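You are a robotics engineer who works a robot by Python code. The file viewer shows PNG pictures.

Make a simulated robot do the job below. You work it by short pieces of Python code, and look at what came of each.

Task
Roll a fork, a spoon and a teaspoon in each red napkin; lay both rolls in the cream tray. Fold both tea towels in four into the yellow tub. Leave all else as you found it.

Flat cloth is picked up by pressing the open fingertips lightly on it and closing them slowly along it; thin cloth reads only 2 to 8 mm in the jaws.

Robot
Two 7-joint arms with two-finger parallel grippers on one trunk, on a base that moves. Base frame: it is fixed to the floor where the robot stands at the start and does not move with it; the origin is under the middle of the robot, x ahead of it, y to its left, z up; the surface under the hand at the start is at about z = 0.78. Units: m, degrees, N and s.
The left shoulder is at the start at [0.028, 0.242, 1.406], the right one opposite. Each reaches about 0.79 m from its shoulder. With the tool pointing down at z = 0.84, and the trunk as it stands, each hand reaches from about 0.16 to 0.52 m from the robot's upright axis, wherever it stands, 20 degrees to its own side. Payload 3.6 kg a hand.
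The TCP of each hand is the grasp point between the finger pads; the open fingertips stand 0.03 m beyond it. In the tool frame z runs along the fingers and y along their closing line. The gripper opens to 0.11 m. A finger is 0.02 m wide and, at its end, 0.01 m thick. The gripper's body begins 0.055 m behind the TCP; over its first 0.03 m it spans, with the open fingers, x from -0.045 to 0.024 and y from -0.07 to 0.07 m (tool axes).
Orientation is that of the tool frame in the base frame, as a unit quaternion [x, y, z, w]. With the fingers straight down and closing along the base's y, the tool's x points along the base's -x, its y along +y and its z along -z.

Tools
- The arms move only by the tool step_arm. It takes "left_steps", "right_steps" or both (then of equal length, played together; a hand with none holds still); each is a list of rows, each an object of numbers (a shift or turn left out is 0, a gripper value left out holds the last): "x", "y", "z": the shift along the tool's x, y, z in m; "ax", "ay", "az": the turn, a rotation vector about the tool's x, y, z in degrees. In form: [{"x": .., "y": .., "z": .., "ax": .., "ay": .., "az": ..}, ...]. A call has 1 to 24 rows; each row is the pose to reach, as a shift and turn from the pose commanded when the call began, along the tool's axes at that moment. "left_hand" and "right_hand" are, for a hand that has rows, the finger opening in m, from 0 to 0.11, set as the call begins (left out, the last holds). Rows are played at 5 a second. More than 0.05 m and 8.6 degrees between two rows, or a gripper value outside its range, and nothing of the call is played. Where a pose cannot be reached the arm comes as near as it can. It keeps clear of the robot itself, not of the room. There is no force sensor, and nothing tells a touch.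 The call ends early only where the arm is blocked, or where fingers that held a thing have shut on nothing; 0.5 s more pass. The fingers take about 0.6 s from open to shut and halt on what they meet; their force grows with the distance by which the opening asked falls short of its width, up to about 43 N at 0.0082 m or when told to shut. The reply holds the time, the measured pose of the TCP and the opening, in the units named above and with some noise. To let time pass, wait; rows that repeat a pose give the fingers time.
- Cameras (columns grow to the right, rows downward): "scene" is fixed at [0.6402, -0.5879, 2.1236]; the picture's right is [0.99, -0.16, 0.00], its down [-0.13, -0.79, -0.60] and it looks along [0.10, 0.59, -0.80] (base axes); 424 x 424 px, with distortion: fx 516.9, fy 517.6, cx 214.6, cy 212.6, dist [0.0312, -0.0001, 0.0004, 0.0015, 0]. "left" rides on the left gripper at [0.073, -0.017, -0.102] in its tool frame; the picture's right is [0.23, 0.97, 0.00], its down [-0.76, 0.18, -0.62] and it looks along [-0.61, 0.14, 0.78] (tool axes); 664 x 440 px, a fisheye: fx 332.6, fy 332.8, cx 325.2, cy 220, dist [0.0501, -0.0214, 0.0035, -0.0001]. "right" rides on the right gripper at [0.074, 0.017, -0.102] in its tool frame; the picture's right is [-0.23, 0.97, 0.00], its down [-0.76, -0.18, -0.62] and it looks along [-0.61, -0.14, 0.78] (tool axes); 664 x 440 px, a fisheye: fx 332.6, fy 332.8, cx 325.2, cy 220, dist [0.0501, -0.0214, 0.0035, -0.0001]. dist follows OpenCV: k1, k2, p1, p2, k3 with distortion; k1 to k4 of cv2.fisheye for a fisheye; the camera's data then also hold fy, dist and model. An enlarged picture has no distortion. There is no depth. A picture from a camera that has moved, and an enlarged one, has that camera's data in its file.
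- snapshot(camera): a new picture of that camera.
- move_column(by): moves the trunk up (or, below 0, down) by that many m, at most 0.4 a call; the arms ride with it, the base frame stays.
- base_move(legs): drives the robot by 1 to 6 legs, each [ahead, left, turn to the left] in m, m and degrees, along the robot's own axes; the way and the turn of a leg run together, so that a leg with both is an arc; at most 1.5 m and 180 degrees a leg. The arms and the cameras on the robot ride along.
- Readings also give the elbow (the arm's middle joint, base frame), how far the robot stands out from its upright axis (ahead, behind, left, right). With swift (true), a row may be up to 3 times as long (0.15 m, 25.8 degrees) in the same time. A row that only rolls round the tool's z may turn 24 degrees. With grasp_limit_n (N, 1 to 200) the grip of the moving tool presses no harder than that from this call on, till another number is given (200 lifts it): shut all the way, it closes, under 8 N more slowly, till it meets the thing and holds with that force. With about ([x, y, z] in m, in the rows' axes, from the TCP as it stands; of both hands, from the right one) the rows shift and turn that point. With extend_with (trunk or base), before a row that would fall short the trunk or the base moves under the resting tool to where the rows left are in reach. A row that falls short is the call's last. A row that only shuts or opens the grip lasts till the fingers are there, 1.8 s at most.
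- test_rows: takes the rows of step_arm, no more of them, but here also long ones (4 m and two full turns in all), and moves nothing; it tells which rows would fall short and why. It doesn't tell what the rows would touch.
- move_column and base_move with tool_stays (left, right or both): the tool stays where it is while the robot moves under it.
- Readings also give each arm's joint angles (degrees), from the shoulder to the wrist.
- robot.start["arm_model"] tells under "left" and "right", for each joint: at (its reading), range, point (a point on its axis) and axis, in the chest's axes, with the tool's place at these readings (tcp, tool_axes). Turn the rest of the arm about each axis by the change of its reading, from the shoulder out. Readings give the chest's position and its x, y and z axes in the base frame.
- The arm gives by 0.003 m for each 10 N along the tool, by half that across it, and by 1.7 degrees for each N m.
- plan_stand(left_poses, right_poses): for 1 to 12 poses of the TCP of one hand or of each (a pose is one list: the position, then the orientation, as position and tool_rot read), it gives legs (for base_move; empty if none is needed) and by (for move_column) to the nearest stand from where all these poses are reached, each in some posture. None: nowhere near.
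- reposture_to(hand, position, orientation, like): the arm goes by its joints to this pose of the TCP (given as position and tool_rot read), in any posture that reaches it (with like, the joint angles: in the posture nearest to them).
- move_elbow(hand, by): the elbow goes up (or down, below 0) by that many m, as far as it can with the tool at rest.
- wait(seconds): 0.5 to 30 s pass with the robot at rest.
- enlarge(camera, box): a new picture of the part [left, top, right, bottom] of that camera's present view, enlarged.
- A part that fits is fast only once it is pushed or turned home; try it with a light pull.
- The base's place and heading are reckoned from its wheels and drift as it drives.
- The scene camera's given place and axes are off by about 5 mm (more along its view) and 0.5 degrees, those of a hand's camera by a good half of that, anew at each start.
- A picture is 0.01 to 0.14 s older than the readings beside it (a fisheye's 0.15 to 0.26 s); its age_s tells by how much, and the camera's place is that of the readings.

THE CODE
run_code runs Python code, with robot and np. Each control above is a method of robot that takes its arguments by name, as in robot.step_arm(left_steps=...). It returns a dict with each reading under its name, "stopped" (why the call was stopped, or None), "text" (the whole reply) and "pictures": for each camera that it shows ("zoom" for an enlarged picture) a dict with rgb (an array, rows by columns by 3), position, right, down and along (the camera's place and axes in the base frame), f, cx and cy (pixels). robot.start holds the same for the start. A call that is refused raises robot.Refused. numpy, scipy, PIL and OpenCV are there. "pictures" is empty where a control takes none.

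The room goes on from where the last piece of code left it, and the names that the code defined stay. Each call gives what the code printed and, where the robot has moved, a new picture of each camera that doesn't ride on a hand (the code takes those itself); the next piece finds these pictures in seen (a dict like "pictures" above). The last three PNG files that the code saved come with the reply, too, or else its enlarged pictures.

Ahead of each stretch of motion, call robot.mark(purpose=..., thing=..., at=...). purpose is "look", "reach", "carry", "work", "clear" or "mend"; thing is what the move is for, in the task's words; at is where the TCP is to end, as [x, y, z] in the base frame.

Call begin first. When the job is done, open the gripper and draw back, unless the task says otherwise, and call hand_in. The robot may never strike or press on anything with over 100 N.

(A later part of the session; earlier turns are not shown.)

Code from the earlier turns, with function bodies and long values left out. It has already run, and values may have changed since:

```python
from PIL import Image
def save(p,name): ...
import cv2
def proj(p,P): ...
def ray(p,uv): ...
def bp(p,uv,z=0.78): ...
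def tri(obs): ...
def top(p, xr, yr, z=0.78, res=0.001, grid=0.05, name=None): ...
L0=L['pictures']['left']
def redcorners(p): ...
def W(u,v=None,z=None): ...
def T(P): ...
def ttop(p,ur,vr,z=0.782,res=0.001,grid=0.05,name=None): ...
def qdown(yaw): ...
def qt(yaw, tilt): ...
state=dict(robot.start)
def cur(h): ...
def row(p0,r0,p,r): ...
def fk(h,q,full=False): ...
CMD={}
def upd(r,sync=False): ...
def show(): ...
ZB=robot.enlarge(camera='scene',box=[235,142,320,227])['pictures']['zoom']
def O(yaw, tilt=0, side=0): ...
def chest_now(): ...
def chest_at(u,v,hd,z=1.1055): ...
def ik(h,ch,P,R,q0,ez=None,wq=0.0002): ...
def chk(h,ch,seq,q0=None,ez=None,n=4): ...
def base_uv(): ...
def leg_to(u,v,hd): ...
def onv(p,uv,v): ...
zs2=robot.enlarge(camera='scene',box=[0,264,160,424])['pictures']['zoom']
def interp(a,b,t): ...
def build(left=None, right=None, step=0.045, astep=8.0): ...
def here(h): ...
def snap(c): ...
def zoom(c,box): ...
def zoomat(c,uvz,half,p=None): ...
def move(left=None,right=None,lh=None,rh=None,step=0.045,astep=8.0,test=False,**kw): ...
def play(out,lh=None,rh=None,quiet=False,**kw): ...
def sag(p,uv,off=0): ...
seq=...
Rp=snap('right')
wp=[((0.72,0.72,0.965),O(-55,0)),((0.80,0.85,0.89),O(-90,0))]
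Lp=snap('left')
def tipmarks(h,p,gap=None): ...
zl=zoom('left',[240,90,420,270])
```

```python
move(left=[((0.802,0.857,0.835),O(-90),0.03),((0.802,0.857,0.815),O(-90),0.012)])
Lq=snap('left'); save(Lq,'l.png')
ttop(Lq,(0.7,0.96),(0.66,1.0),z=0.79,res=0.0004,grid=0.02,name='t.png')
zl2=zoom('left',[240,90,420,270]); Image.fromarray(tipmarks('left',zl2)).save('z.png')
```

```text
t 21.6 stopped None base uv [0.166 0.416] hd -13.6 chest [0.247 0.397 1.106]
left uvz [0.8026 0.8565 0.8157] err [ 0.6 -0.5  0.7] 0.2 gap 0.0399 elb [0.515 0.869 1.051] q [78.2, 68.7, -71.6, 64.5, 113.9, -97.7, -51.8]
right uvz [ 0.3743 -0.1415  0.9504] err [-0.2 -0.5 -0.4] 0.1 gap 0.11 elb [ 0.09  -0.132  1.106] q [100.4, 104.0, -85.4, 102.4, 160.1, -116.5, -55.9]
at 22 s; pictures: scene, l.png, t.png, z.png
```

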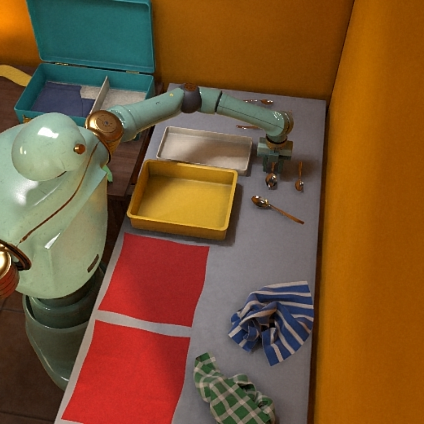

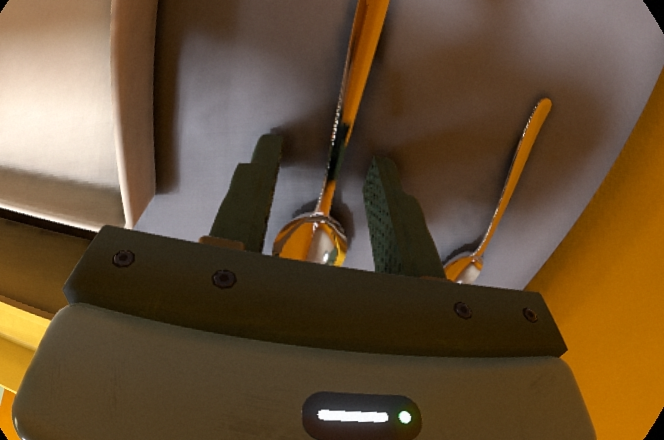

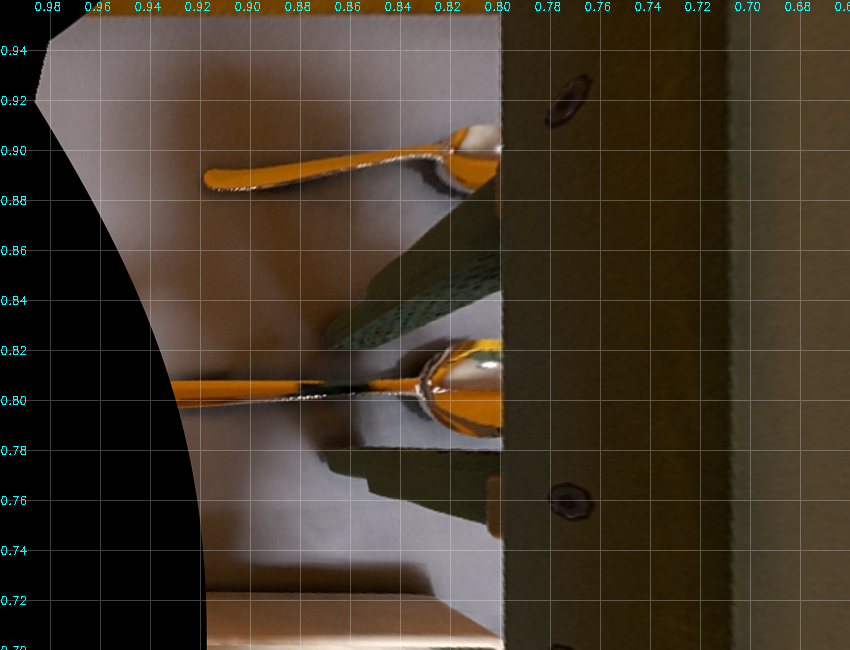

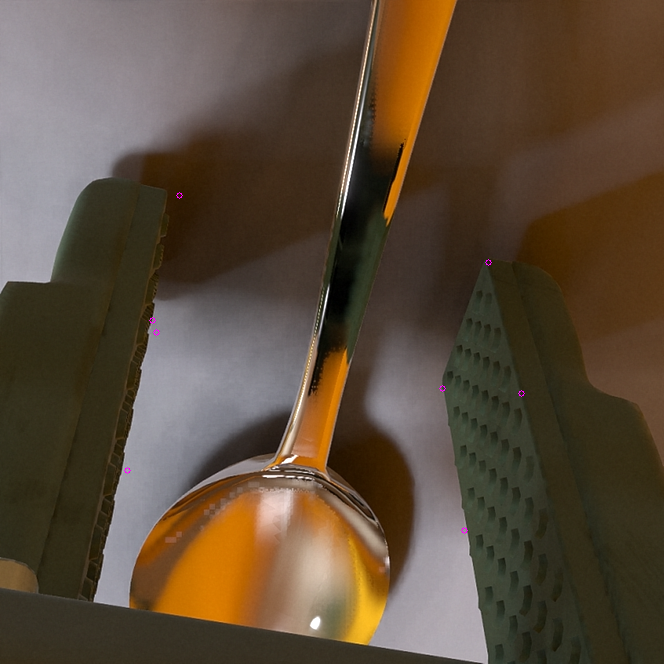

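```python
for o in ([(Lp,(492,55)),(Lq,(546,98))],[(zl,(323,198)),(zl2,(300,468))]):
    X,e=tri(o); print(T(X).round(4),e)
```

```text
[0.8982 0.917  0.7767] [0.0003827632785950993, 0.00038276327859503007]
[0.8052 0.8323 0.7908] [0.0005159573714053698, 0.0005159573714052128]
at 22 s; pictures: none, as the robot has not moved
```

```python
move(left=[((0.803,0.857,0.811),O(-90))],quiet=True)
move(left=[here('left')],lh=0.0,grasp_limit_n=25)
robot.mark(purpose='carry',thing='spoon',at=W(0.555,0.385,0.818).tolist())
move(left=[((0.795,0.85,0.87),O(-90),0.03),((0.76,0.79,0.925),O(-90)),((0.62,0.5,0.925),O(-90)),((0.562,0.39,0.87),O(-90))])
Lq=snap('left'); save(Lq,'l.png')
ttop(Lq,(0.34,0.74),(0.15,0.6),z=0.779,res=0.0006,grid=0.02,name='t.png')
Rp=zoom('right',[200,150,420,330]); save(Rp,'r.png')
```

```text
t 24.6 stopped None base uv [0.166 0.416] hd -13.6 chest [0.247 0.397 1.106]
left uvz [0.8029 0.8563 0.8117] err [-0.1 -0.7  0.7] 0.1 gap 0.0054 elb [0.517 0.868 1.049] q [77.8, 68.3, -71.5, 63.7, 113.8, -97.3, -52.3]
right uvz [ 0.3742 -0.1416  0.9504] err [-0.2 -0.5 -0.4] 0.2 gap 0.11 elb [ 0.09  -0.132  1.106] q [100.4, 104.0, -85.4, 102.4, 160.0, -116.5, -56.0]
t 28.3 stopped None base uv [0.166 0.416] hd -13.6 chest [0.247 0.397 1.106]
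left uvz [0.5621 0.3888 0.87  ] err [ 0.1 -1.2  0. ] 0.4 gap 0.0054 elb [0.631 0.669 1.063] q [95.6, 26.6, -90.5, 122.6, 117.8, -110.4, 55.5]
right uvz [ 0.3743 -0.1416  0.9503] err [-0.1 -0.6 -0.5] 0.1 gap 0.11 elb [ 0.089 -0.132  1.107] q [100.4, 104.0, -85.4, 102.4, 160.0, -116.4, -56.0]
at 28 s; pictures: scene, l.png, t.png, r.png
```

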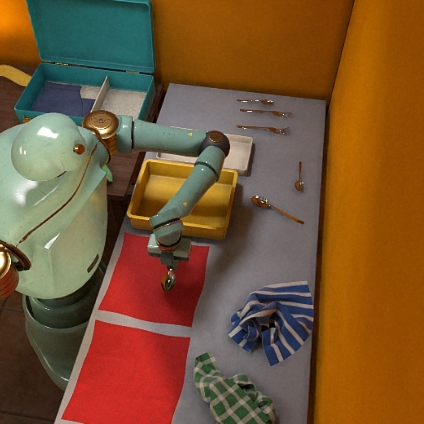

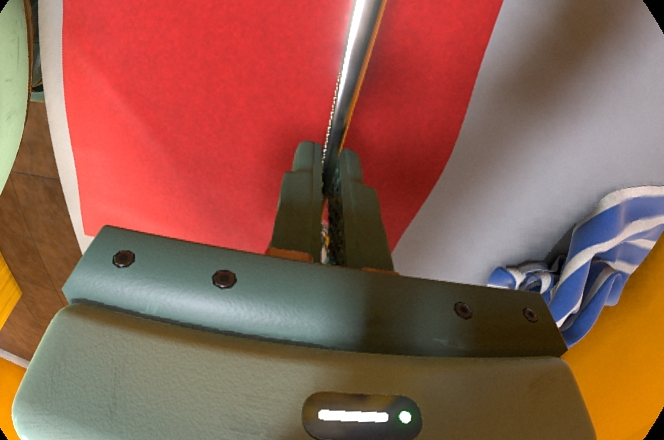

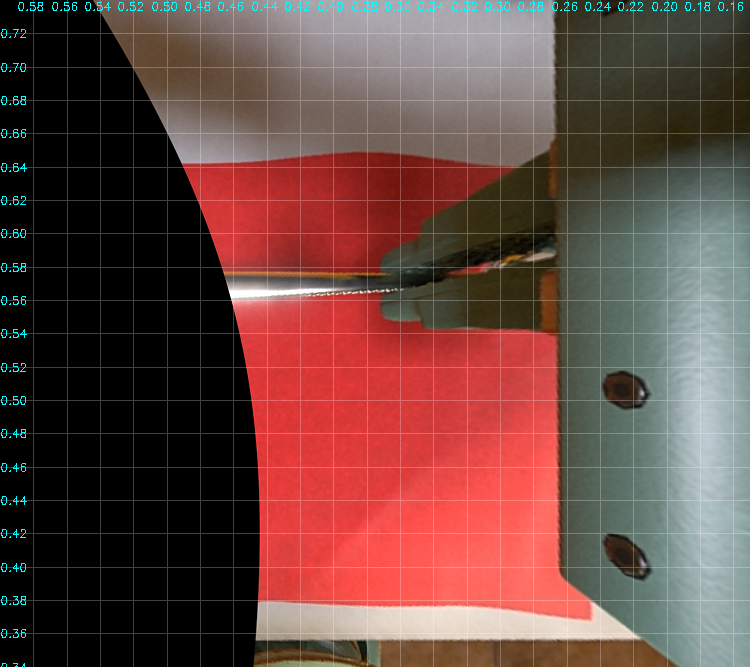

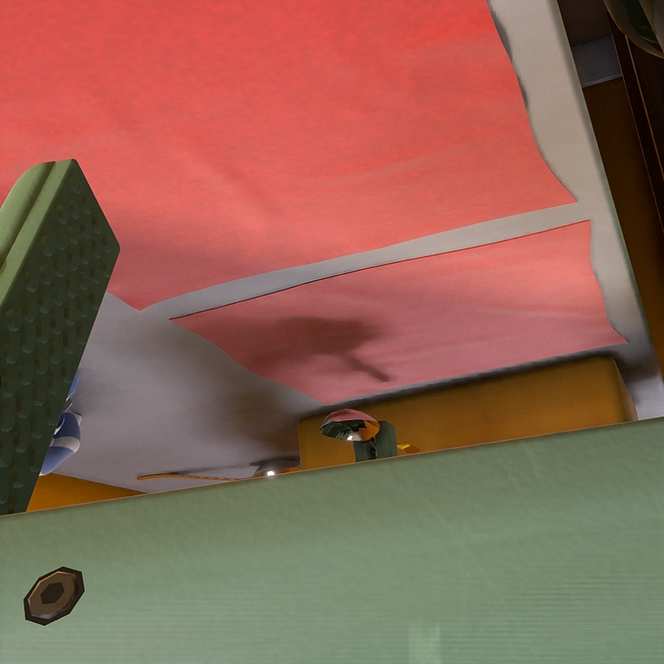

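```python
def tip(u,v,z,R,st=None):
    p=np.array([u,v,z])-0.03*T(R.apply([0,0,1]))
    return (p,R) if st is None else (p,R,st)
move(left=[((0.556,0.377,0.83),O(-90),0.025),((0.556,0.377,0.8155),O(-90),0.01)],quiet=True)
robot.mark(purpose='clear',thing='spoon',at=W(0.556,0.377,0.87).tolist())
move(left=[here('left')],lh=0.035,quiet=True)
robot.mark(purpose='reach',thing='spoon',at=W(0.83,0.684,0.812).tolist())
R2=O(-202,12)
move(left=[((0.558,0.378,0.86),O(-90),0.03),((0.68,0.47,0.905),O(-140,6)),tip(0.8265,0.684,0.85,R2)])
Lq=snap('left'); save(Lq,'l.png')
ttop(Lq,(0.7,0.96),(0.54,0.84),z=0.788,res=0.0004,grid=0.02,name='t.png')
save(zoom('scene',[120,230,220,330]),'z.png')
```

```text
t 34.0 stopped None base uv [0.166 0.416] hd -13.6 chest [0.247 0.397 1.106]
left uvz [0.8328 0.6821 0.8796] err [0.5 0.4 0.3] 0.2 gap 0.0345 elb [0.597 0.762 1.034] q [83.4, 43.2, -57.2, 60.0, 125.1, -143.6, -120.5]
right uvz [ 0.3744 -0.1417  0.9502] err [ 0.  -0.6 -0.6] 0.2 gap 0.11 elb [ 0.089 -0.132  1.106] q [100.4, 104.0, -85.4, 102.4, 160.0, -116.4, -56.0]
at 34 s; pictures: scene, l.png, t.png, z.png
```

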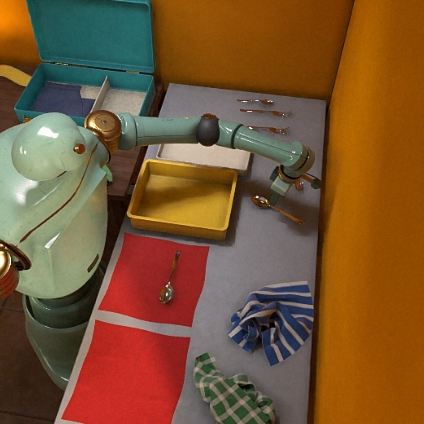

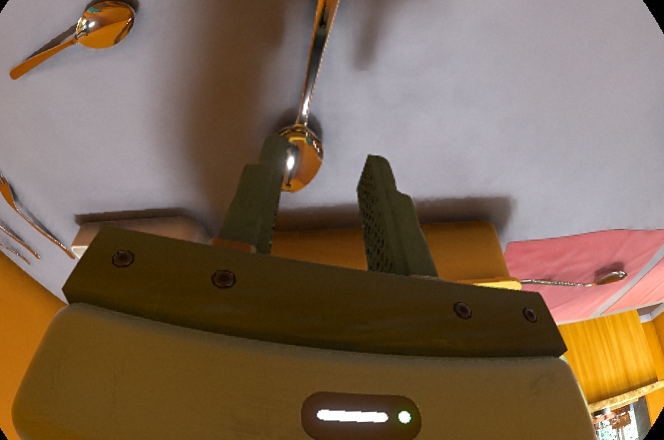

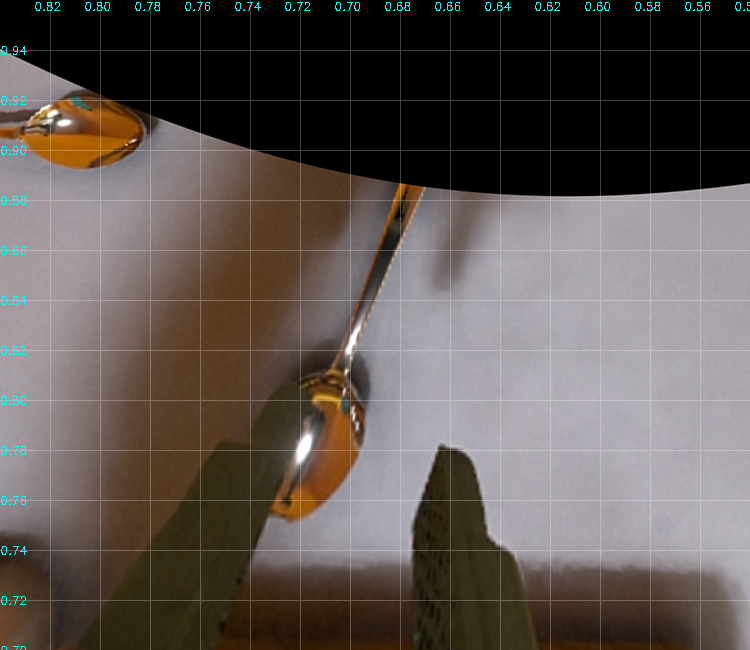

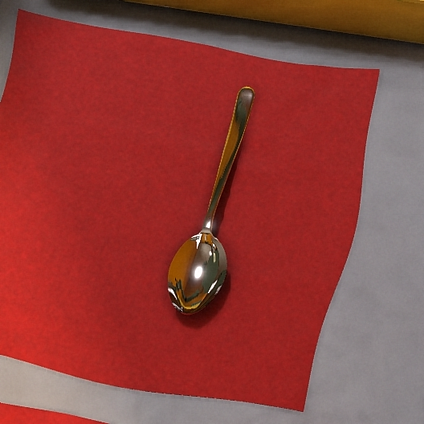

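```python
R2=O(-201.5,12)
move(left=[tip(0.836,0.6955,0.805,R2,0.03),tip(0.836,0.6955,0.783,R2,0.012)],quiet=True)
Lq=snap('left'); save(Lq,'l0.png')
move(left=[here('left')],lh=0.0)
assert state['left_finger_gap']>0.003
RA=O(-90,12)
robot.mark(purpose='carry',thing='spoon',at=W(0.553,0.085,0.816).tolist())
move(left=[tip(0.83,0.675,0.84,R2,0.03),tip(0.74,0.48,0.895,O(-165,12)),tip(0.6,0.22,0.88,O(-105,12)),tip(0.556,0.085,0.835,RA)])
Lq=snap('left'); save(Lq,'l.png')
ttop(Lq,(0.34,0.74),(-0.1,0.3),z=0.779,res=0.0006,grid=0.02,name='t.png')
```

```text
t 37.9 stopped None base uv [0.166 0.416] hd -13.6 chest [0.247 0.397 1.106]
left uvz [0.8419 0.6933 0.8134] err [0.1 0.1 1.1] 0.1 gap 0.006 elb [0.596 0.744 1.003] q [76.6, 38.8, -51.6, 50.7, 108.4, -131.5, -135.5]
right uvz [ 0.3743 -0.1415  0.9504] err [-0.2 -0.5 -0.4] 0.1 gap 0.11 elb [ 0.089 -0.132  1.106] q [100.4, 104.0, -85.4, 102.4, 160.0, -116.4, -56.0]
t 42.4 stopped None base uv [0.166 0.416] hd -13.6 chest [0.247 0.397 1.106]
left uvz [0.5554 0.0911 0.8642] err [-0.6 -0.1 -0.1] 0.3 gap 0.006 elb [0.555 0.42  1.065] q [95.9, -22.6, -91.5, 59.3, 108.9, -90.4, 33.0]
right uvz [ 0.3744 -0.1416  0.9503] err [-0.  -0.5 -0.5] 0.0 gap 0.11 elb [ 0.089 -0.132  1.106] q [100.4, 104.0, -85.4, 102.4, 160.0, -116.4, -56.0]
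at 42 s; pictures: scene, l0.png, l.png, t.png
```

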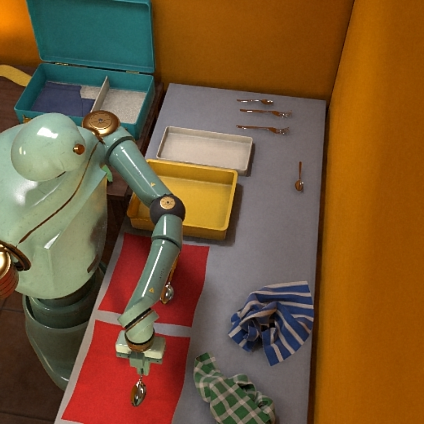

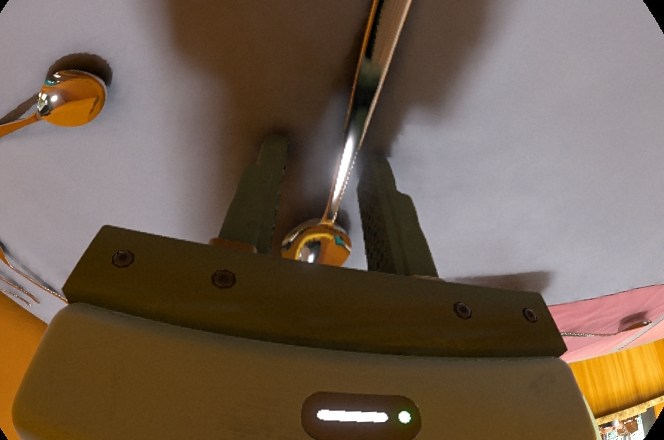

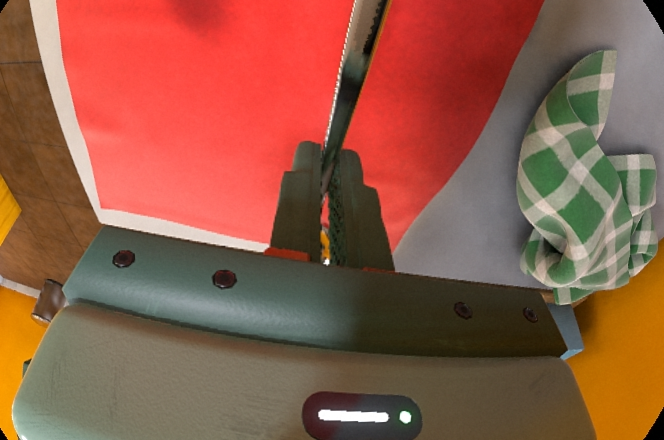

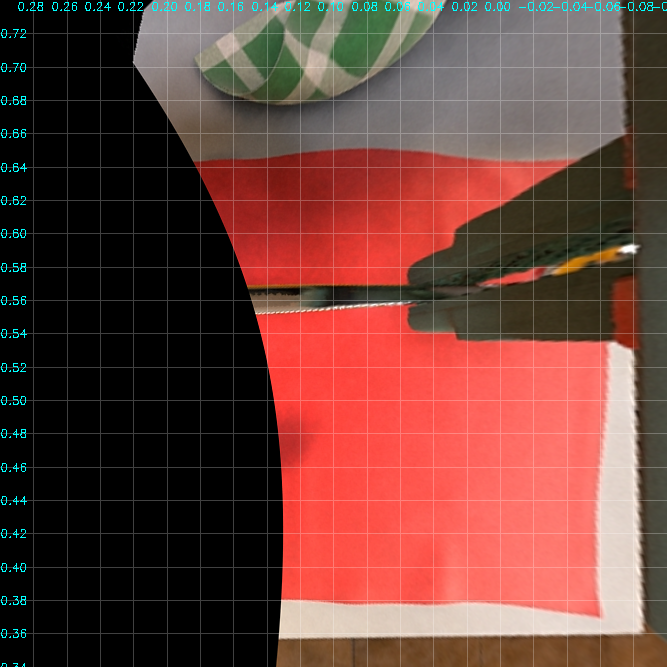

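```python
move(left=[tip(0.556,0.083,0.80,RA,0.02),tip(0.556,0.083,0.7875,RA,0.01)],quiet=True)
robot.mark(purpose='clear',thing='spoon',at=W(0.556,0.09,0.87).tolist())
move(left=[here('left')],lh=0.035,quiet=True)
RF=O(3,25)
robot.mark(purpose='reach',thing='fork',at=W(0.735,1.05,0.81).tolist())
wp=[tip(0.558,0.09,0.83,RA,0.03),tip(0.66,0.35,0.895,O(-70,14)),tip(0.76,0.72,0.905,O(-35,18)),tip(0.745,0.97,0.88,O(-5,23)),tip(0.742,1.05,0.84,RF)]
move(left=wp)
Lq=snap('left'); save(Lq,'l.png')
ttop(Lq,(0.6,0.9),(0.96,1.26),z=0.787,res=0.0004,grid=0.02,name='t.png')
```

```text
Traceback (most recent call last):
  File "code29", line 2, in <module>
    move(left=[tip(0.556,0.083,0.80,RA,0.02),tip(0.556,0.083,0.7875,RA,0.01)],quiet=True)
    ~~~~^^^^^^^^^^^^^^^^^^^^^^^^^^^^^^^^^^^^^^^^^^^^^^^^^^^^^^^^^^^^^^^^^^^^^^^^^^^^^^^^^
  File "code18", line 7, in move
    if 'fall short' in r['text']: raise RuntimeError('not played: '+r['text'])
                                  ^^^^^^^^^^^^^^^^^^^^^^^^^^^^^^^^^^^^^^^^^^^^
RuntimeError: not played: left hand would fall short: row 4 (row 4: joint 2 at its end (1 is at the shoulder); short by 0.006 m and 0.0 degrees; the last pose is in reach with the trunk moved by -0.05 m; with extend_with the robot looks for a place from which the rows are in reach)
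at 42 s; pictures: scene
```

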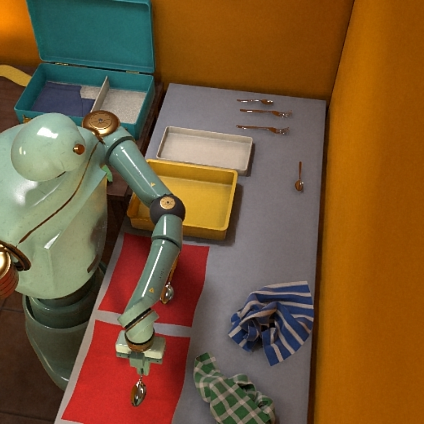

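```python
RA=O(-90,14)
robot.mark(purpose='carry',thing='spoon',at=W(0.556,0.1,0.816).tolist())
move(left=[tip(0.557,0.092,0.80,RA,0.02),tip(0.557,0.092,0.788,RA,0.01)],quiet=True)
robot.mark(purpose='clear',thing='spoon',at=W(0.556,0.1,0.87).tolist())
move(left=[here('left')],lh=0.035,quiet=True)
RF=O(3,25)
robot.mark(purpose='reach',thing='fork',at=W(0.735,1.05,0.81).tolist())
wp=[tip(0.559,0.1,0.83,RA,0.03),tip(0.66,0.35,0.895,O(-70,14)),tip(0.76,0.72,0.905,O(-35,18)),tip(0.745,0.97,0.88,O(-5,23)),tip(0.742,1.05,0.84,RF)]
move(left=wp)
Lq=snap('left'); save(Lq,'l.png')
ttop(Lq,(0.6,0.9),(0.96,1.26),z=0.787,res=0.0004,grid=0.02,name='t.png')
```

```text
t 50.4 stopped None base uv [0.166 0.416] hd -13.6 chest [0.247 0.397 1.105]
left uvz [0.7286 1.0501 0.8692] err [-0.7  0.8  2. ] 0.2 gap 0.035 elb [0.386 0.934 1.097] q [98.9, 97.2, -98.7, 66.7, 120.5, -63.3, -0.5]
right uvz [ 0.3742 -0.1413  0.9506] err [-0.2 -0.3 -0.2] 0.1 gap 0.11 elb [ 0.089 -0.132  1.106] q [100.4, 104.0, -85.3, 102.4, 160.2, -116.6, -55.8]
at 50 s; pictures: scene, l.png, t.png
```

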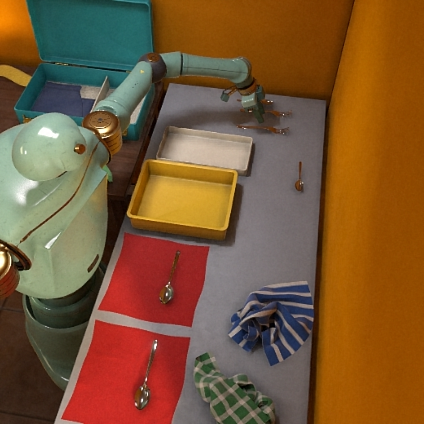

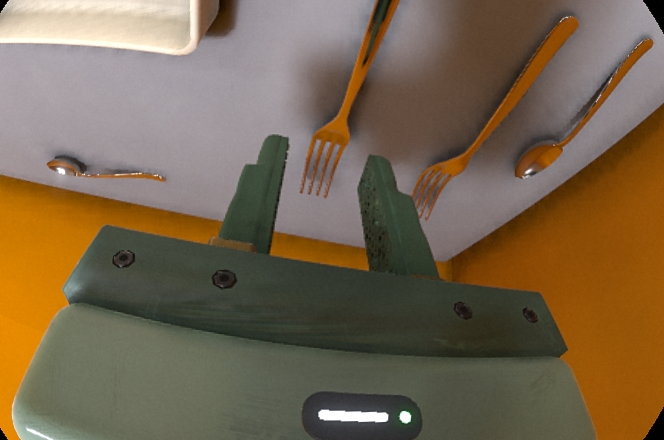

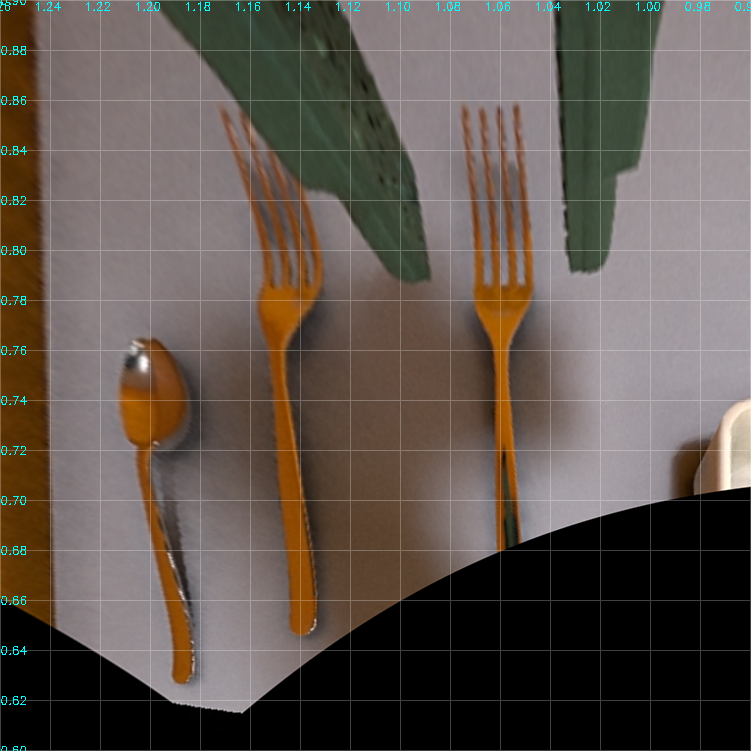

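```python
RF=O(2,25)
move(left=[tip(0.742,1.0585,0.805,RF,0.025),tip(0.742,1.0585,0.784,RF,0.012)],quiet=True)
Lq=snap('left'); save(Lq,'l0.png')
move(left=[here('left')],lh=0.0)
assert state['left_finger_gap']>0.003
RB=O(-90,25)
robot.mark(purpose='carry',thing='fork',at=W(0.556,0.40,0.825).tolist())
move(left=[tip(0.742,1.05,0.84,RF,0.03),tip(0.75,0.9,0.9,O(-22,25)),tip(0.68,0.56,0.9,O(-65,25)),tip(0.558,0.387,0.845,RB)])
Lq=snap('left'); save(Lq,'l.png')
Rp=zoom('right',[240,180,380,320]); save(Rp,'r.png')
save(zoom('scene',[120,230,220,330]),'z.png')
```

```text
t 53.7 stopped None base uv [0.166 0.416] hd -13.6 chest [0.247 0.397 1.105]
left uvz [0.7292 1.0584 0.8136] err [-0.1  0.3  2.4] 0.3 gap 0.0066 elb [0.41  0.929 1.09 ] q [93.2, 92.4, -106.7, 59.8, 129.7, -51.3, -12.8]
right uvz [ 0.3741 -0.1415  0.9505] err [-0.4 -0.4 -0.3] 0.1 gap 0.11 elb [ 0.089 -0.132  1.106] q [100.4, 104.0, -85.3, 102.4, 160.1, -116.6, -55.8]
t 58.4 stopped None base uv [0.166 0.416] hd -13.6 chest [0.247 0.397 1.105]
left uvz [0.5583 0.3993 0.8717] err [ 0.3 -0.4 -0.5] 0.1 gap 0.0066 elb [0.603 0.764 1.071] q [96.9, 44.8, -96.2, 135.4, 92.1, -72.5, 37.1]
right uvz [ 0.3742 -0.1416  0.9504] err [-0.2 -0.5 -0.4] 0.1 gap 0.11 elb [ 0.089 -0.132  1.106] q [100.4, 104.0, -85.3, 102.4, 160.1, -116.5, -55.9]
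at 58 s; pictures: scene, l.png, r.png, z.png
```

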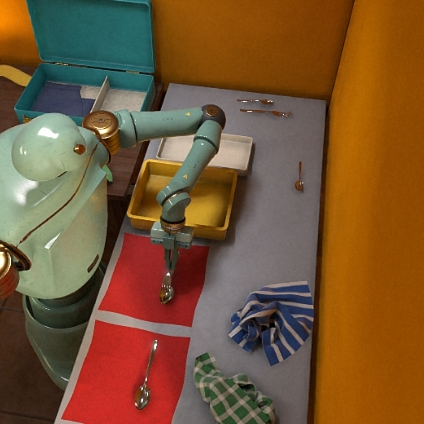

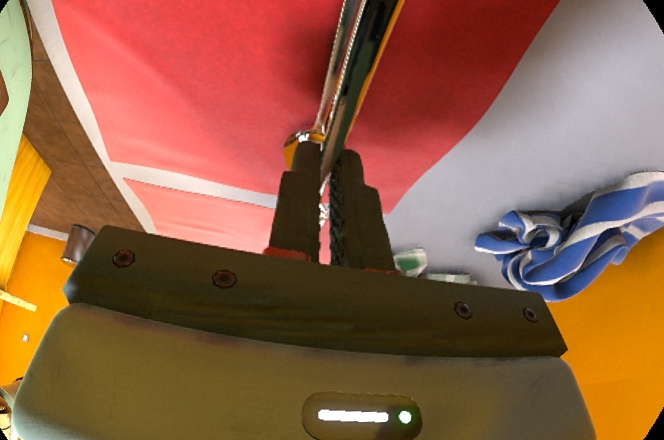

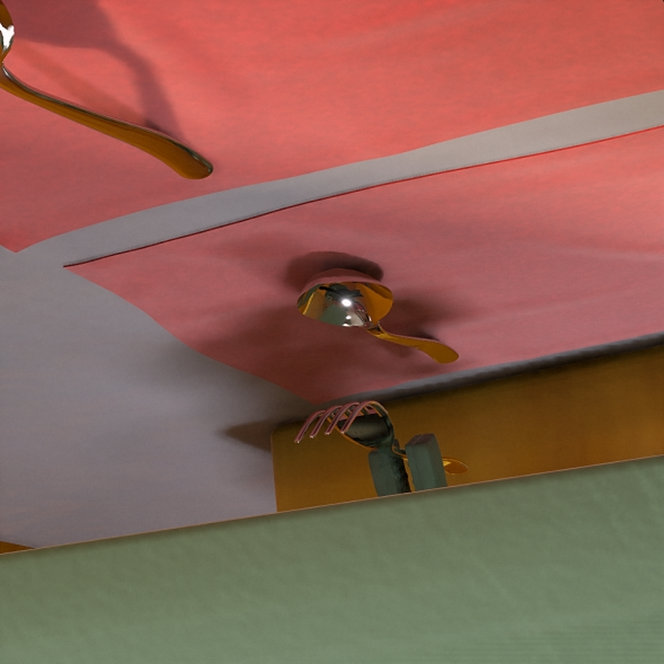

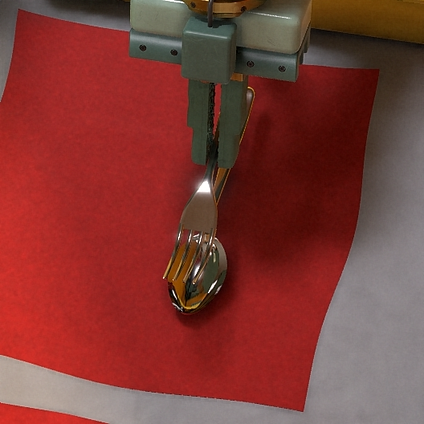

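```python
print(T(bp(Lq,[(318,125),(328,80),(340,30)],0.793)).round(4))
ttop(Lq,(0.5,0.62),(0.26,0.46),z=0.792,res=0.00025,grid=0.01,name='t.png')
```

```text
[[0.5543 0.3575 0.793 ]
 [0.5527 0.3936 0.793 ]
 [0.5514 0.4251 0.793 ]]
at 58 s; pictures: t.png
```

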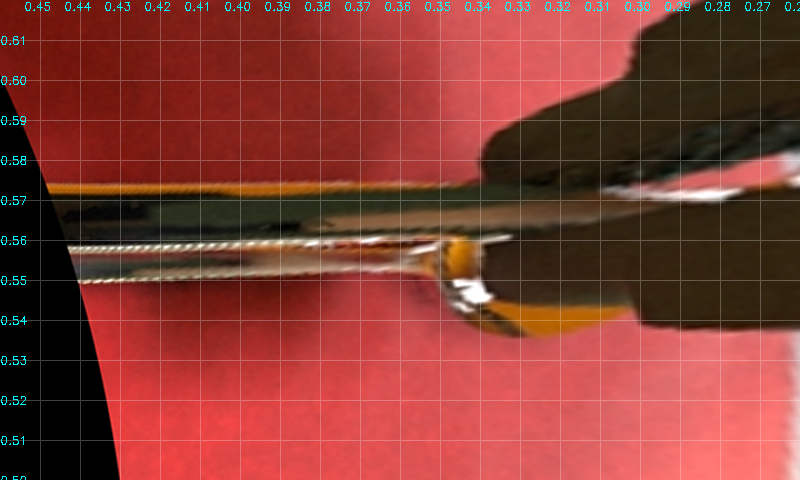

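```python
move(left=[tip(0.556,0.387,0.815,RB,0.02),tip(0.556,0.387,0.802,RB,0.007)],quiet=True)
robot.mark(purpose='clear',thing='fork',at=W(0.556,0.4,0.88).tolist())
move(left=[here('left')],lh=0.035,quiet=True)
save(zoom('right',[250,190,370,310]),'r.png')
save(zoom('scene',[120,230,220,330]),'z.png')
for nm,(u,v),angs in [('f1',(0.738,1.147),[(3,35),(8,35),(12,38),(16,42)]),('t1',(0.695,1.196),[(10,45),(15,45),(20,42),(22,46),(28,45)])]:
  for a in angs:
    R_=O(*a); print(nm,a,end=' ')
    move(left=[tip(0.558,0.39,0.85,RB,0.03),tip(0.68,0.6,0.9,O(-55,28)),tip(0.75,0.92,0.9,O(-10,a[1]-4)),tip(u,v,0.84,R_),tip(u,v,0.786,R_,0.02)],test=True)
```

```text
f1 (3, 35) 25 rows; every row is in reach
f1 (8, 35) 25 rows; every row is in reach
f1 (12, 38) 25 rows; every row is in reach
f1 (16, 42) 25 rows; every row is in reach
t1 (10, 45) 26 rows; every row is in reach
t1 (15, 45) 26 rows; every row is in reach
t1 (20, 42) 26 rows; every row is in reach
t1 (22, 46) 26 rows; every row is in reach
t1 (28, 45) 26 rows; every row is in reach
at 60 s; pictures: scene, r.png, z.png
```

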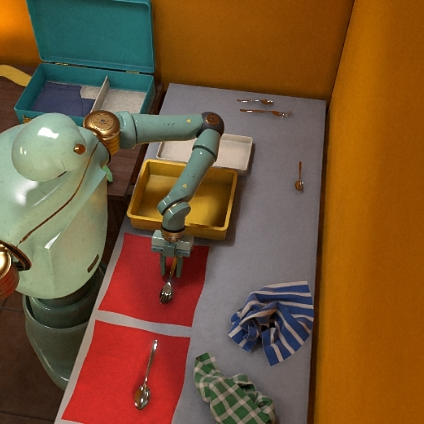

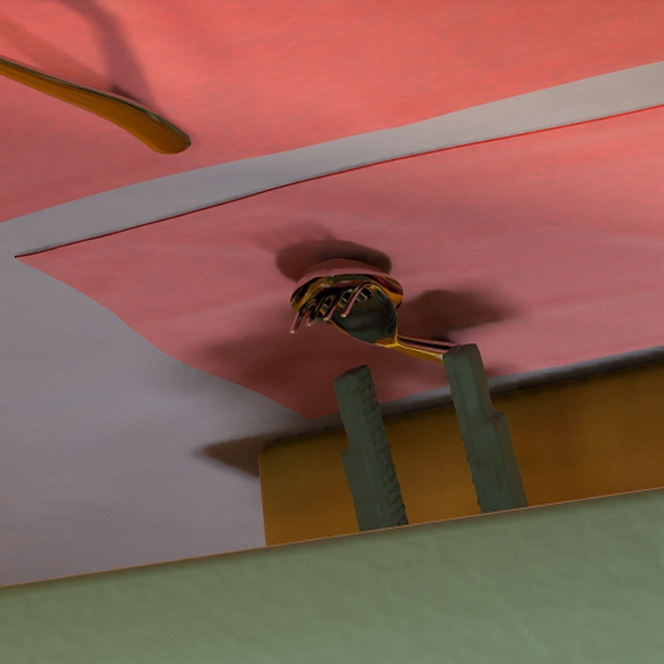

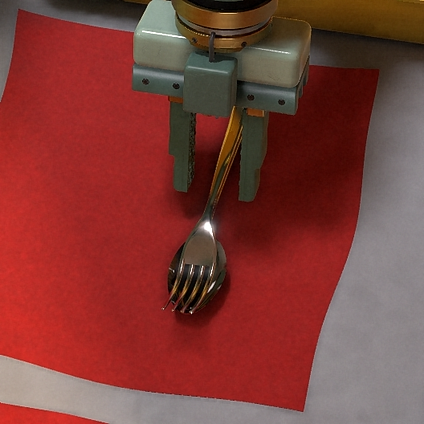

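```python
RF=O(5,35)
robot.mark(purpose='reach',thing='fork',at=W(0.72,1.147,0.81).tolist())
move(left=[tip(0.558,0.39,0.85,RB,0.03),tip(0.68,0.6,0.9,O(-55,28)),tip(0.75,0.92,0.9,O(-10,31)),tip(0.738,1.145,0.835,RF)])
Lq=snap('left'); save(Lq,'l.png')
ttop(Lq,(0.6,0.9),(1.0,1.3),z=0.788,res=0.0004,grid=0.02,name='t.png')
zc=zoom('scene',[290,40,380,130]); zw=zoom('left',[300,60,664,424])
Image.fromarray(np.hstack([cv2.resize(zc['rgb'],(664,664)),zw['rgb']])).save('z.png')
```

```text
t 65.4 stopped None base uv [0.166 0.416] hd -13.6 chest [0.248 0.397 1.105]
left uvz [0.7208 1.1435 0.8619] err [-0.   0.   2.3] 0.3 gap 0.0347 elb [0.424 0.924 1.087] q [102.0, 89.6, -116.4, 36.5, 156.0, -56.3, -36.7]
right uvz [ 0.374  -0.1414  0.9506] err [-0.4 -0.4 -0.2] 0.1 gap 0.11 elb [ 0.089 -0.132  1.105] q [100.5, 104.1, -85.2, 102.5, 160.3, -116.7, -55.7]
at 65 s; pictures: scene, l.png, t.png, z.png
```

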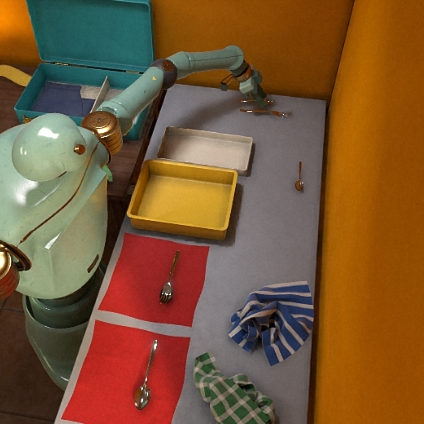

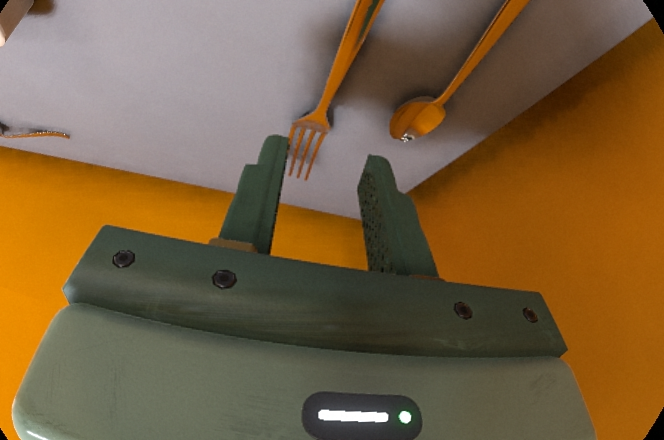

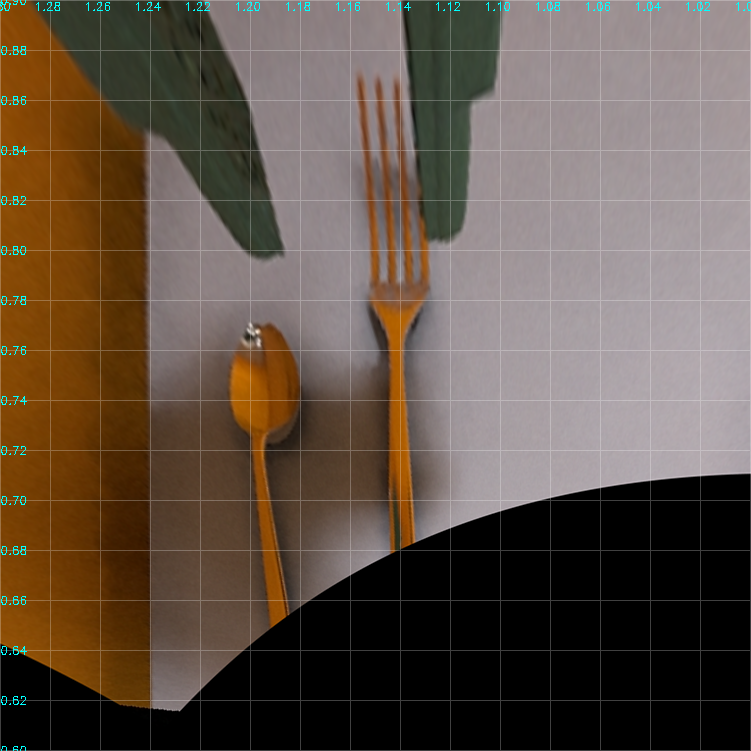

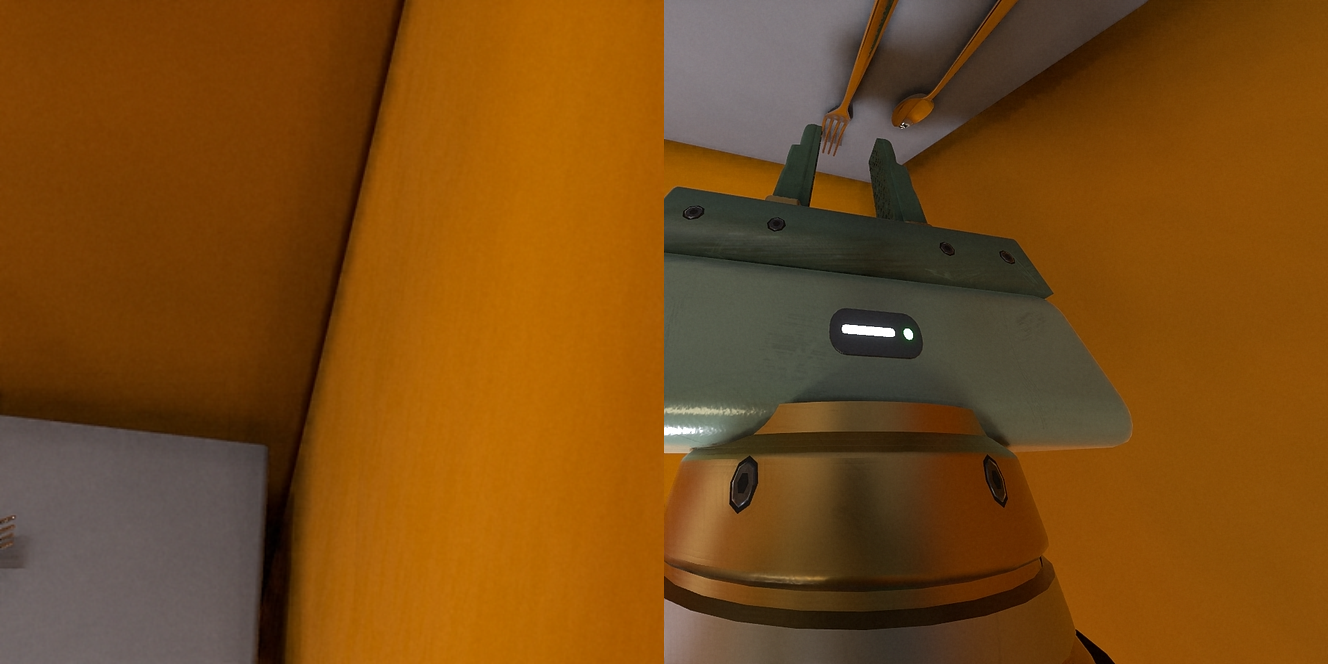

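```python
print('baseboard',T(bp(L0,[(527,143),(580,92),(640,35)],0.0)).round(3))
RF=O(3,35)
move(left=[tip(0.741,1.141,0.805,RF,0.025),tip(0.741,1.141,0.7845,RF,0.012)],quiet=True)
Lq=snap('left'); save(Lq,'l0.png')
move(left=[here('left')],lh=0.0)
assert state['left_finger_gap']>0.003
RB=O(-90,35)
robot.mark(purpose='carry',thing='fork',at=W(0.557,0.12,0.83).tolist())
move(left=[tip(0.741,1.13,0.84,RF,0.03),tip(0.76,0.9,0.9,O(-20,35)),tip(0.72,0.5,0.9,O(-58,35)),tip(0.6,0.2,0.87,O(-85,35)),tip(0.558,0.102,0.84,RB)])
Lq=snap('left'); save(Lq,'l.png')
ttop(Lq,(0.5,0.62),(-0.02,0.18),z=0.792,res=0.00025,grid=0.01,name='t.png')
save(zoom('scene',[100,324,200,424]),'z.png')
```

```text
baseboard [[ 0.253  1.171  0.   ]
 [-0.053  1.204  0.   ]
 [-0.448  1.267  0.   ]]
t 68.2 stopped None base uv [0.166 0.416] hd -13.6 chest [0.247 0.396 1.105]
left uvz [0.7234 1.1403 0.8132] err [-0.4  0.2  4.1] 0.4 gap 0.007 elb [0.453 0.908 1.048] q [55.0, 80.4, -73.1, 23.4, 164.2, -58.4, -46.6]
right uvz [ 0.3736 -0.1419  0.9503] err [-0.8 -0.8 -0.5] 0.1 gap 0.11 elb [ 0.089 -0.132  1.106] q [100.5, 104.0, -85.4, 102.4, 160.1, -116.6, -55.9]
t 74.8 stopped None base uv [0.166 0.416] hd -13.6 chest [0.247 0.397 1.106]
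left uvz [0.5572 0.1183 0.8646] err [-0.8 -0.9  0. ] 0.4 gap 0.007 elb [0.55  0.501 0.926] q [66.1, -8.0, -65.8, 88.7, 74.4, -93.3, 31.1]
right uvz [ 0.3743 -0.1416  0.9503] err [-0.1 -0.6 -0.5] 0.1 gap 0.11 elb [ 0.089 -0.132  1.106] q [100.5, 104.0, -85.5, 102.4, 160.0, -116.5, -55.9]
at 75 s; pictures: scene, l.png, t.png, z.png
```

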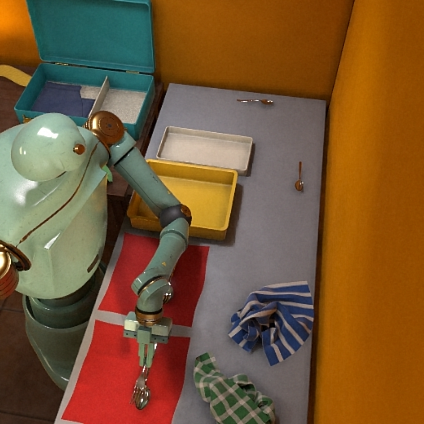

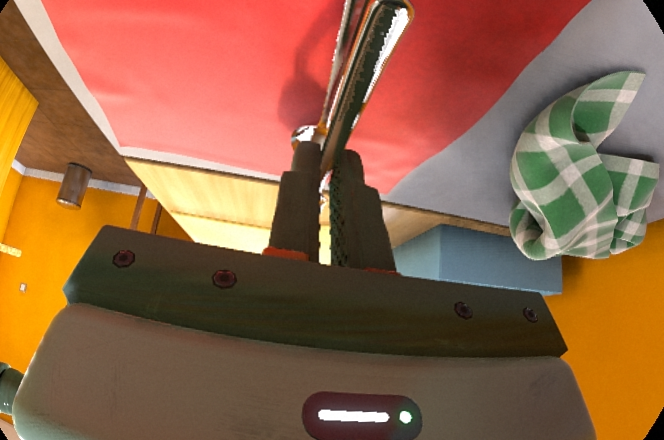

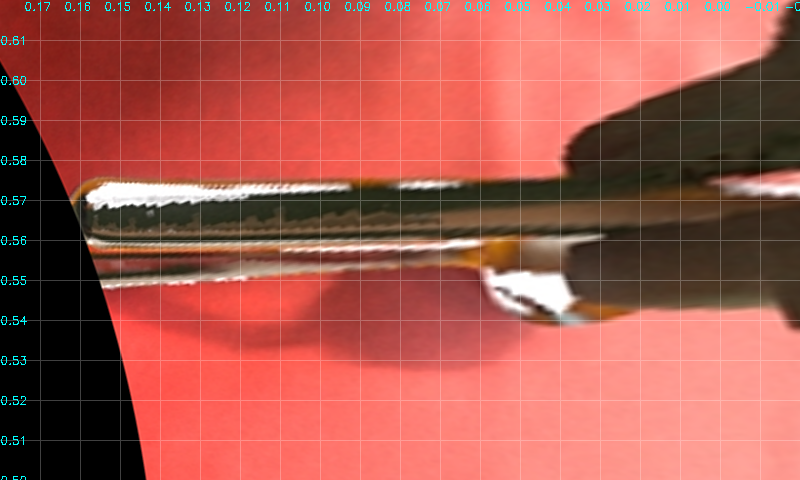

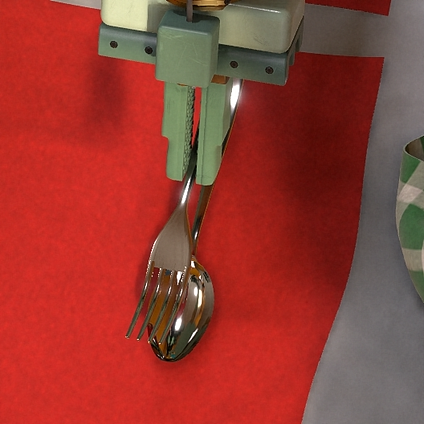

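```python
c=CMD['left']
r=upd(robot.move_elbow(hand='left',by=0.14)); show(); CMD['left']=cur('left')
move(left=[tip(0.557,0.101,0.815,RB,0.02),tip(0.557,0.101,0.8035,RB,0.007)])
robot.mark(purpose='clear',thing='fork',at=W(0.557,0.12,0.88).tolist())
move(left=[here('left')],lh=0.03,quiet=True)
save(zoom('scene',[100,324,200,424]),'z.png')
a=ttop(L0,(-0.4,0.6),(0.9,1.6),z=0.0,res=0.0012,grid=0.05,name='t.png')
a=ttop(zs2,(0,1),(0,1)); 
zc=zoom('scene',[130,60,200,130]); save(zc,'z2.png')
```

```text
t 76.2 stopped None base uv [0.166 0.416] hd -13.6 chest [0.248 0.397 1.106]
left uvz [0.5592 0.1192 0.8643] err [ 1.2 -0.  -0.3] 0.3 gap 0.007 elb [0.611 0.509 1.068] q [97.9, -3.4, -99.2, 88.4, 87.3, -55.8, 36.8]
right uvz [ 0.3747 -0.1417  0.9499] err [ 0.2 -0.7 -0.9] 0.2 gap 0.11 elb [ 0.089 -0.132  1.106] q [100.5, 103.9, -85.6, 102.4, 160.0, -116.4, -56.0]
t 77.5 stopped None base uv [0.166 0.416] hd -13.6 chest [0.247 0.397 1.106]
left uvz [0.556  0.1184 0.8279] err [-1.   0.2 -0.2] 0.1 gap 0.007 elb [0.606 0.506 1.044] q [93.5, -4.1, -101.3, 86.4, 82.1, -53.4, 36.2]
right uvz [ 0.3742 -0.1418  0.9502] err [-0.2 -0.7 -0.6] 0.2 gap 0.11 elb [ 0.089 -0.132  1.106] q [100.5, 104.0, -85.6, 102.4, 160.0, -116.4, -56.0]
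at 78 s; pictures: scene, z.png, t.png, z2.png
```

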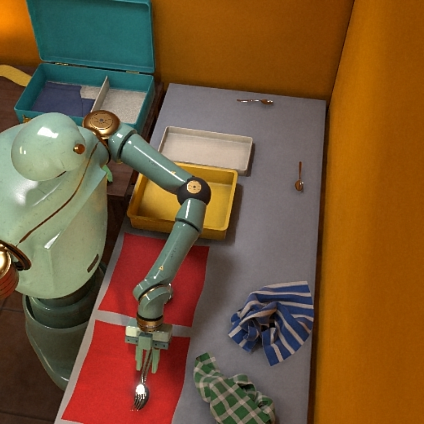

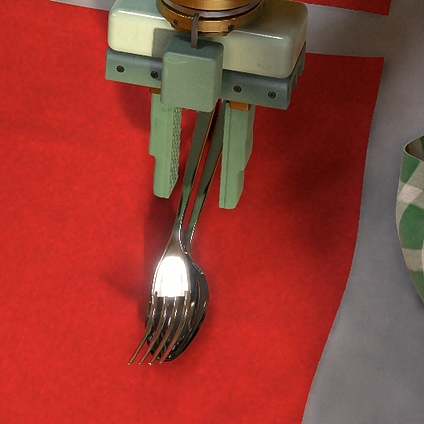

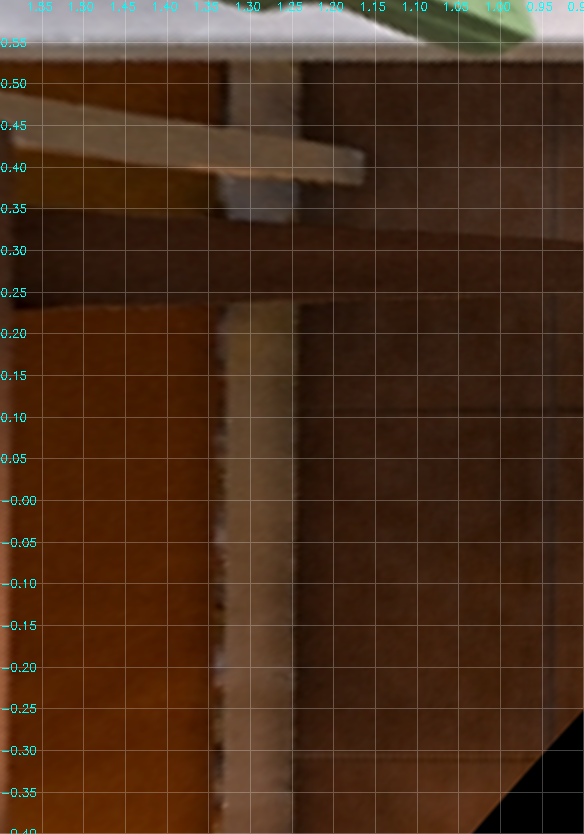

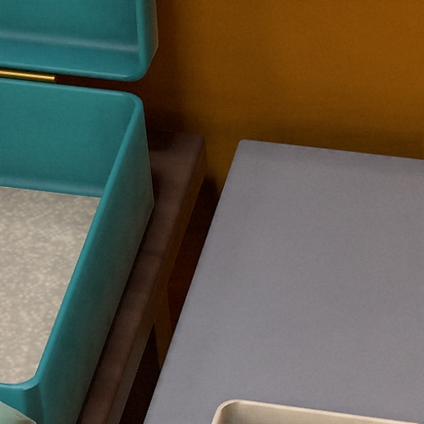

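```python
BODY=np.array([[x,y,z] for x in(-0.045,0.024) for y in(-0.07,0.07) for z in(-0.055,-0.085)]+[[x,y,-0.12] for x in(-0.04,0.04) for y in(-0.078,0.078)]+[[x,y,z] for x in(0.06,0.1) for y in(-0.04,0.04) for z in(-0.095,-0.13)])
def bodyT(w): return w[0]+T(w[1].apply(BODY))
ch=chest_now()
for a in [(15,45,0),(22,42,0),(22,42,6),(25,40,6),(28,40,6),(25,45,6),(30,42,0),(20,40,10)]:
    R_=O(*a); w=tip(0.698,1.193,0.786,R_); B=bodyT(w); y=T(R_.apply([0,1,0]))
    q,e,an,pts=ik('left',ch,W(w[0]),R_,[80,85,-100,45,150,-40,-30],1.08)
    print(a,'vmax %.3f zmin %.3f'%(B[:,1].max(),B[:,2].min()),'closing dir',np.degrees(np.arctan2(-y[0],y[1])).round(0),'dz/0.03: %.4f'%(y[2]*0.03),'d %.3f'%np.linalg.norm(pts[5]-pts[1]),q.round(0),round(e,4))
```

```text
(15, 45, 0) vmax 1.253 zmin 0.804 closing dir 15.0 dz/0.03: 0.0000 d 0.576 [ 125.   99. -146.   45.  163.  -32.  -51.] 0.0132
(22, 42, 0) vmax 1.249 zmin 0.812 closing dir 22.0 dz/0.03: -0.0000 d 0.578 [ 118.   95. -146.   44.  163.  -30.  -41.] 0.0046
(22, 42, 6) vmax 1.239 zmin 0.808 closing dir 26.0 dz/0.03: 0.0023 d 0.570 [  78.   94. -112.   49.  157.  -20.  -34.] 0.0
(25, 40, 6) vmax 1.238 zmin 0.814 closing dir 29.0 dz/0.03: 0.0024 d 0.569 [  75.   93. -107.   50.  142.  -22.  -17.] 0.0
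(28, 40, 6) vmax 1.235 zmin 0.814 closing dir 32.0 dz/0.03: 0.0024 d 0.566 [  74.   94. -105.   51.  130.  -21.   -5.] 0.0
(25, 45, 6) vmax 1.234 zmin 0.800 closing dir 29.0 dz/0.03: 0.0022 d 0.562 [  78.   95. -113.   54.  150.  -12.  -29.] 0.0
(30, 42, 0) vmax 1.242 zmin 0.812 closing dir 30.0 dz/0.03: 0.0000 d 0.572 [  77.   93. -112.   48.  160.  -21.  -31.] 0.0
(20, 40, 10) vmax 1.235 zmin 0.811 closing dir 26.0 dz/0.03: 0.0040 d 0.567 [  75.   94. -107.   51.  137.  -20.  -18.] 0.0
at 78 s; pictures: none, as the robot has not moved
```

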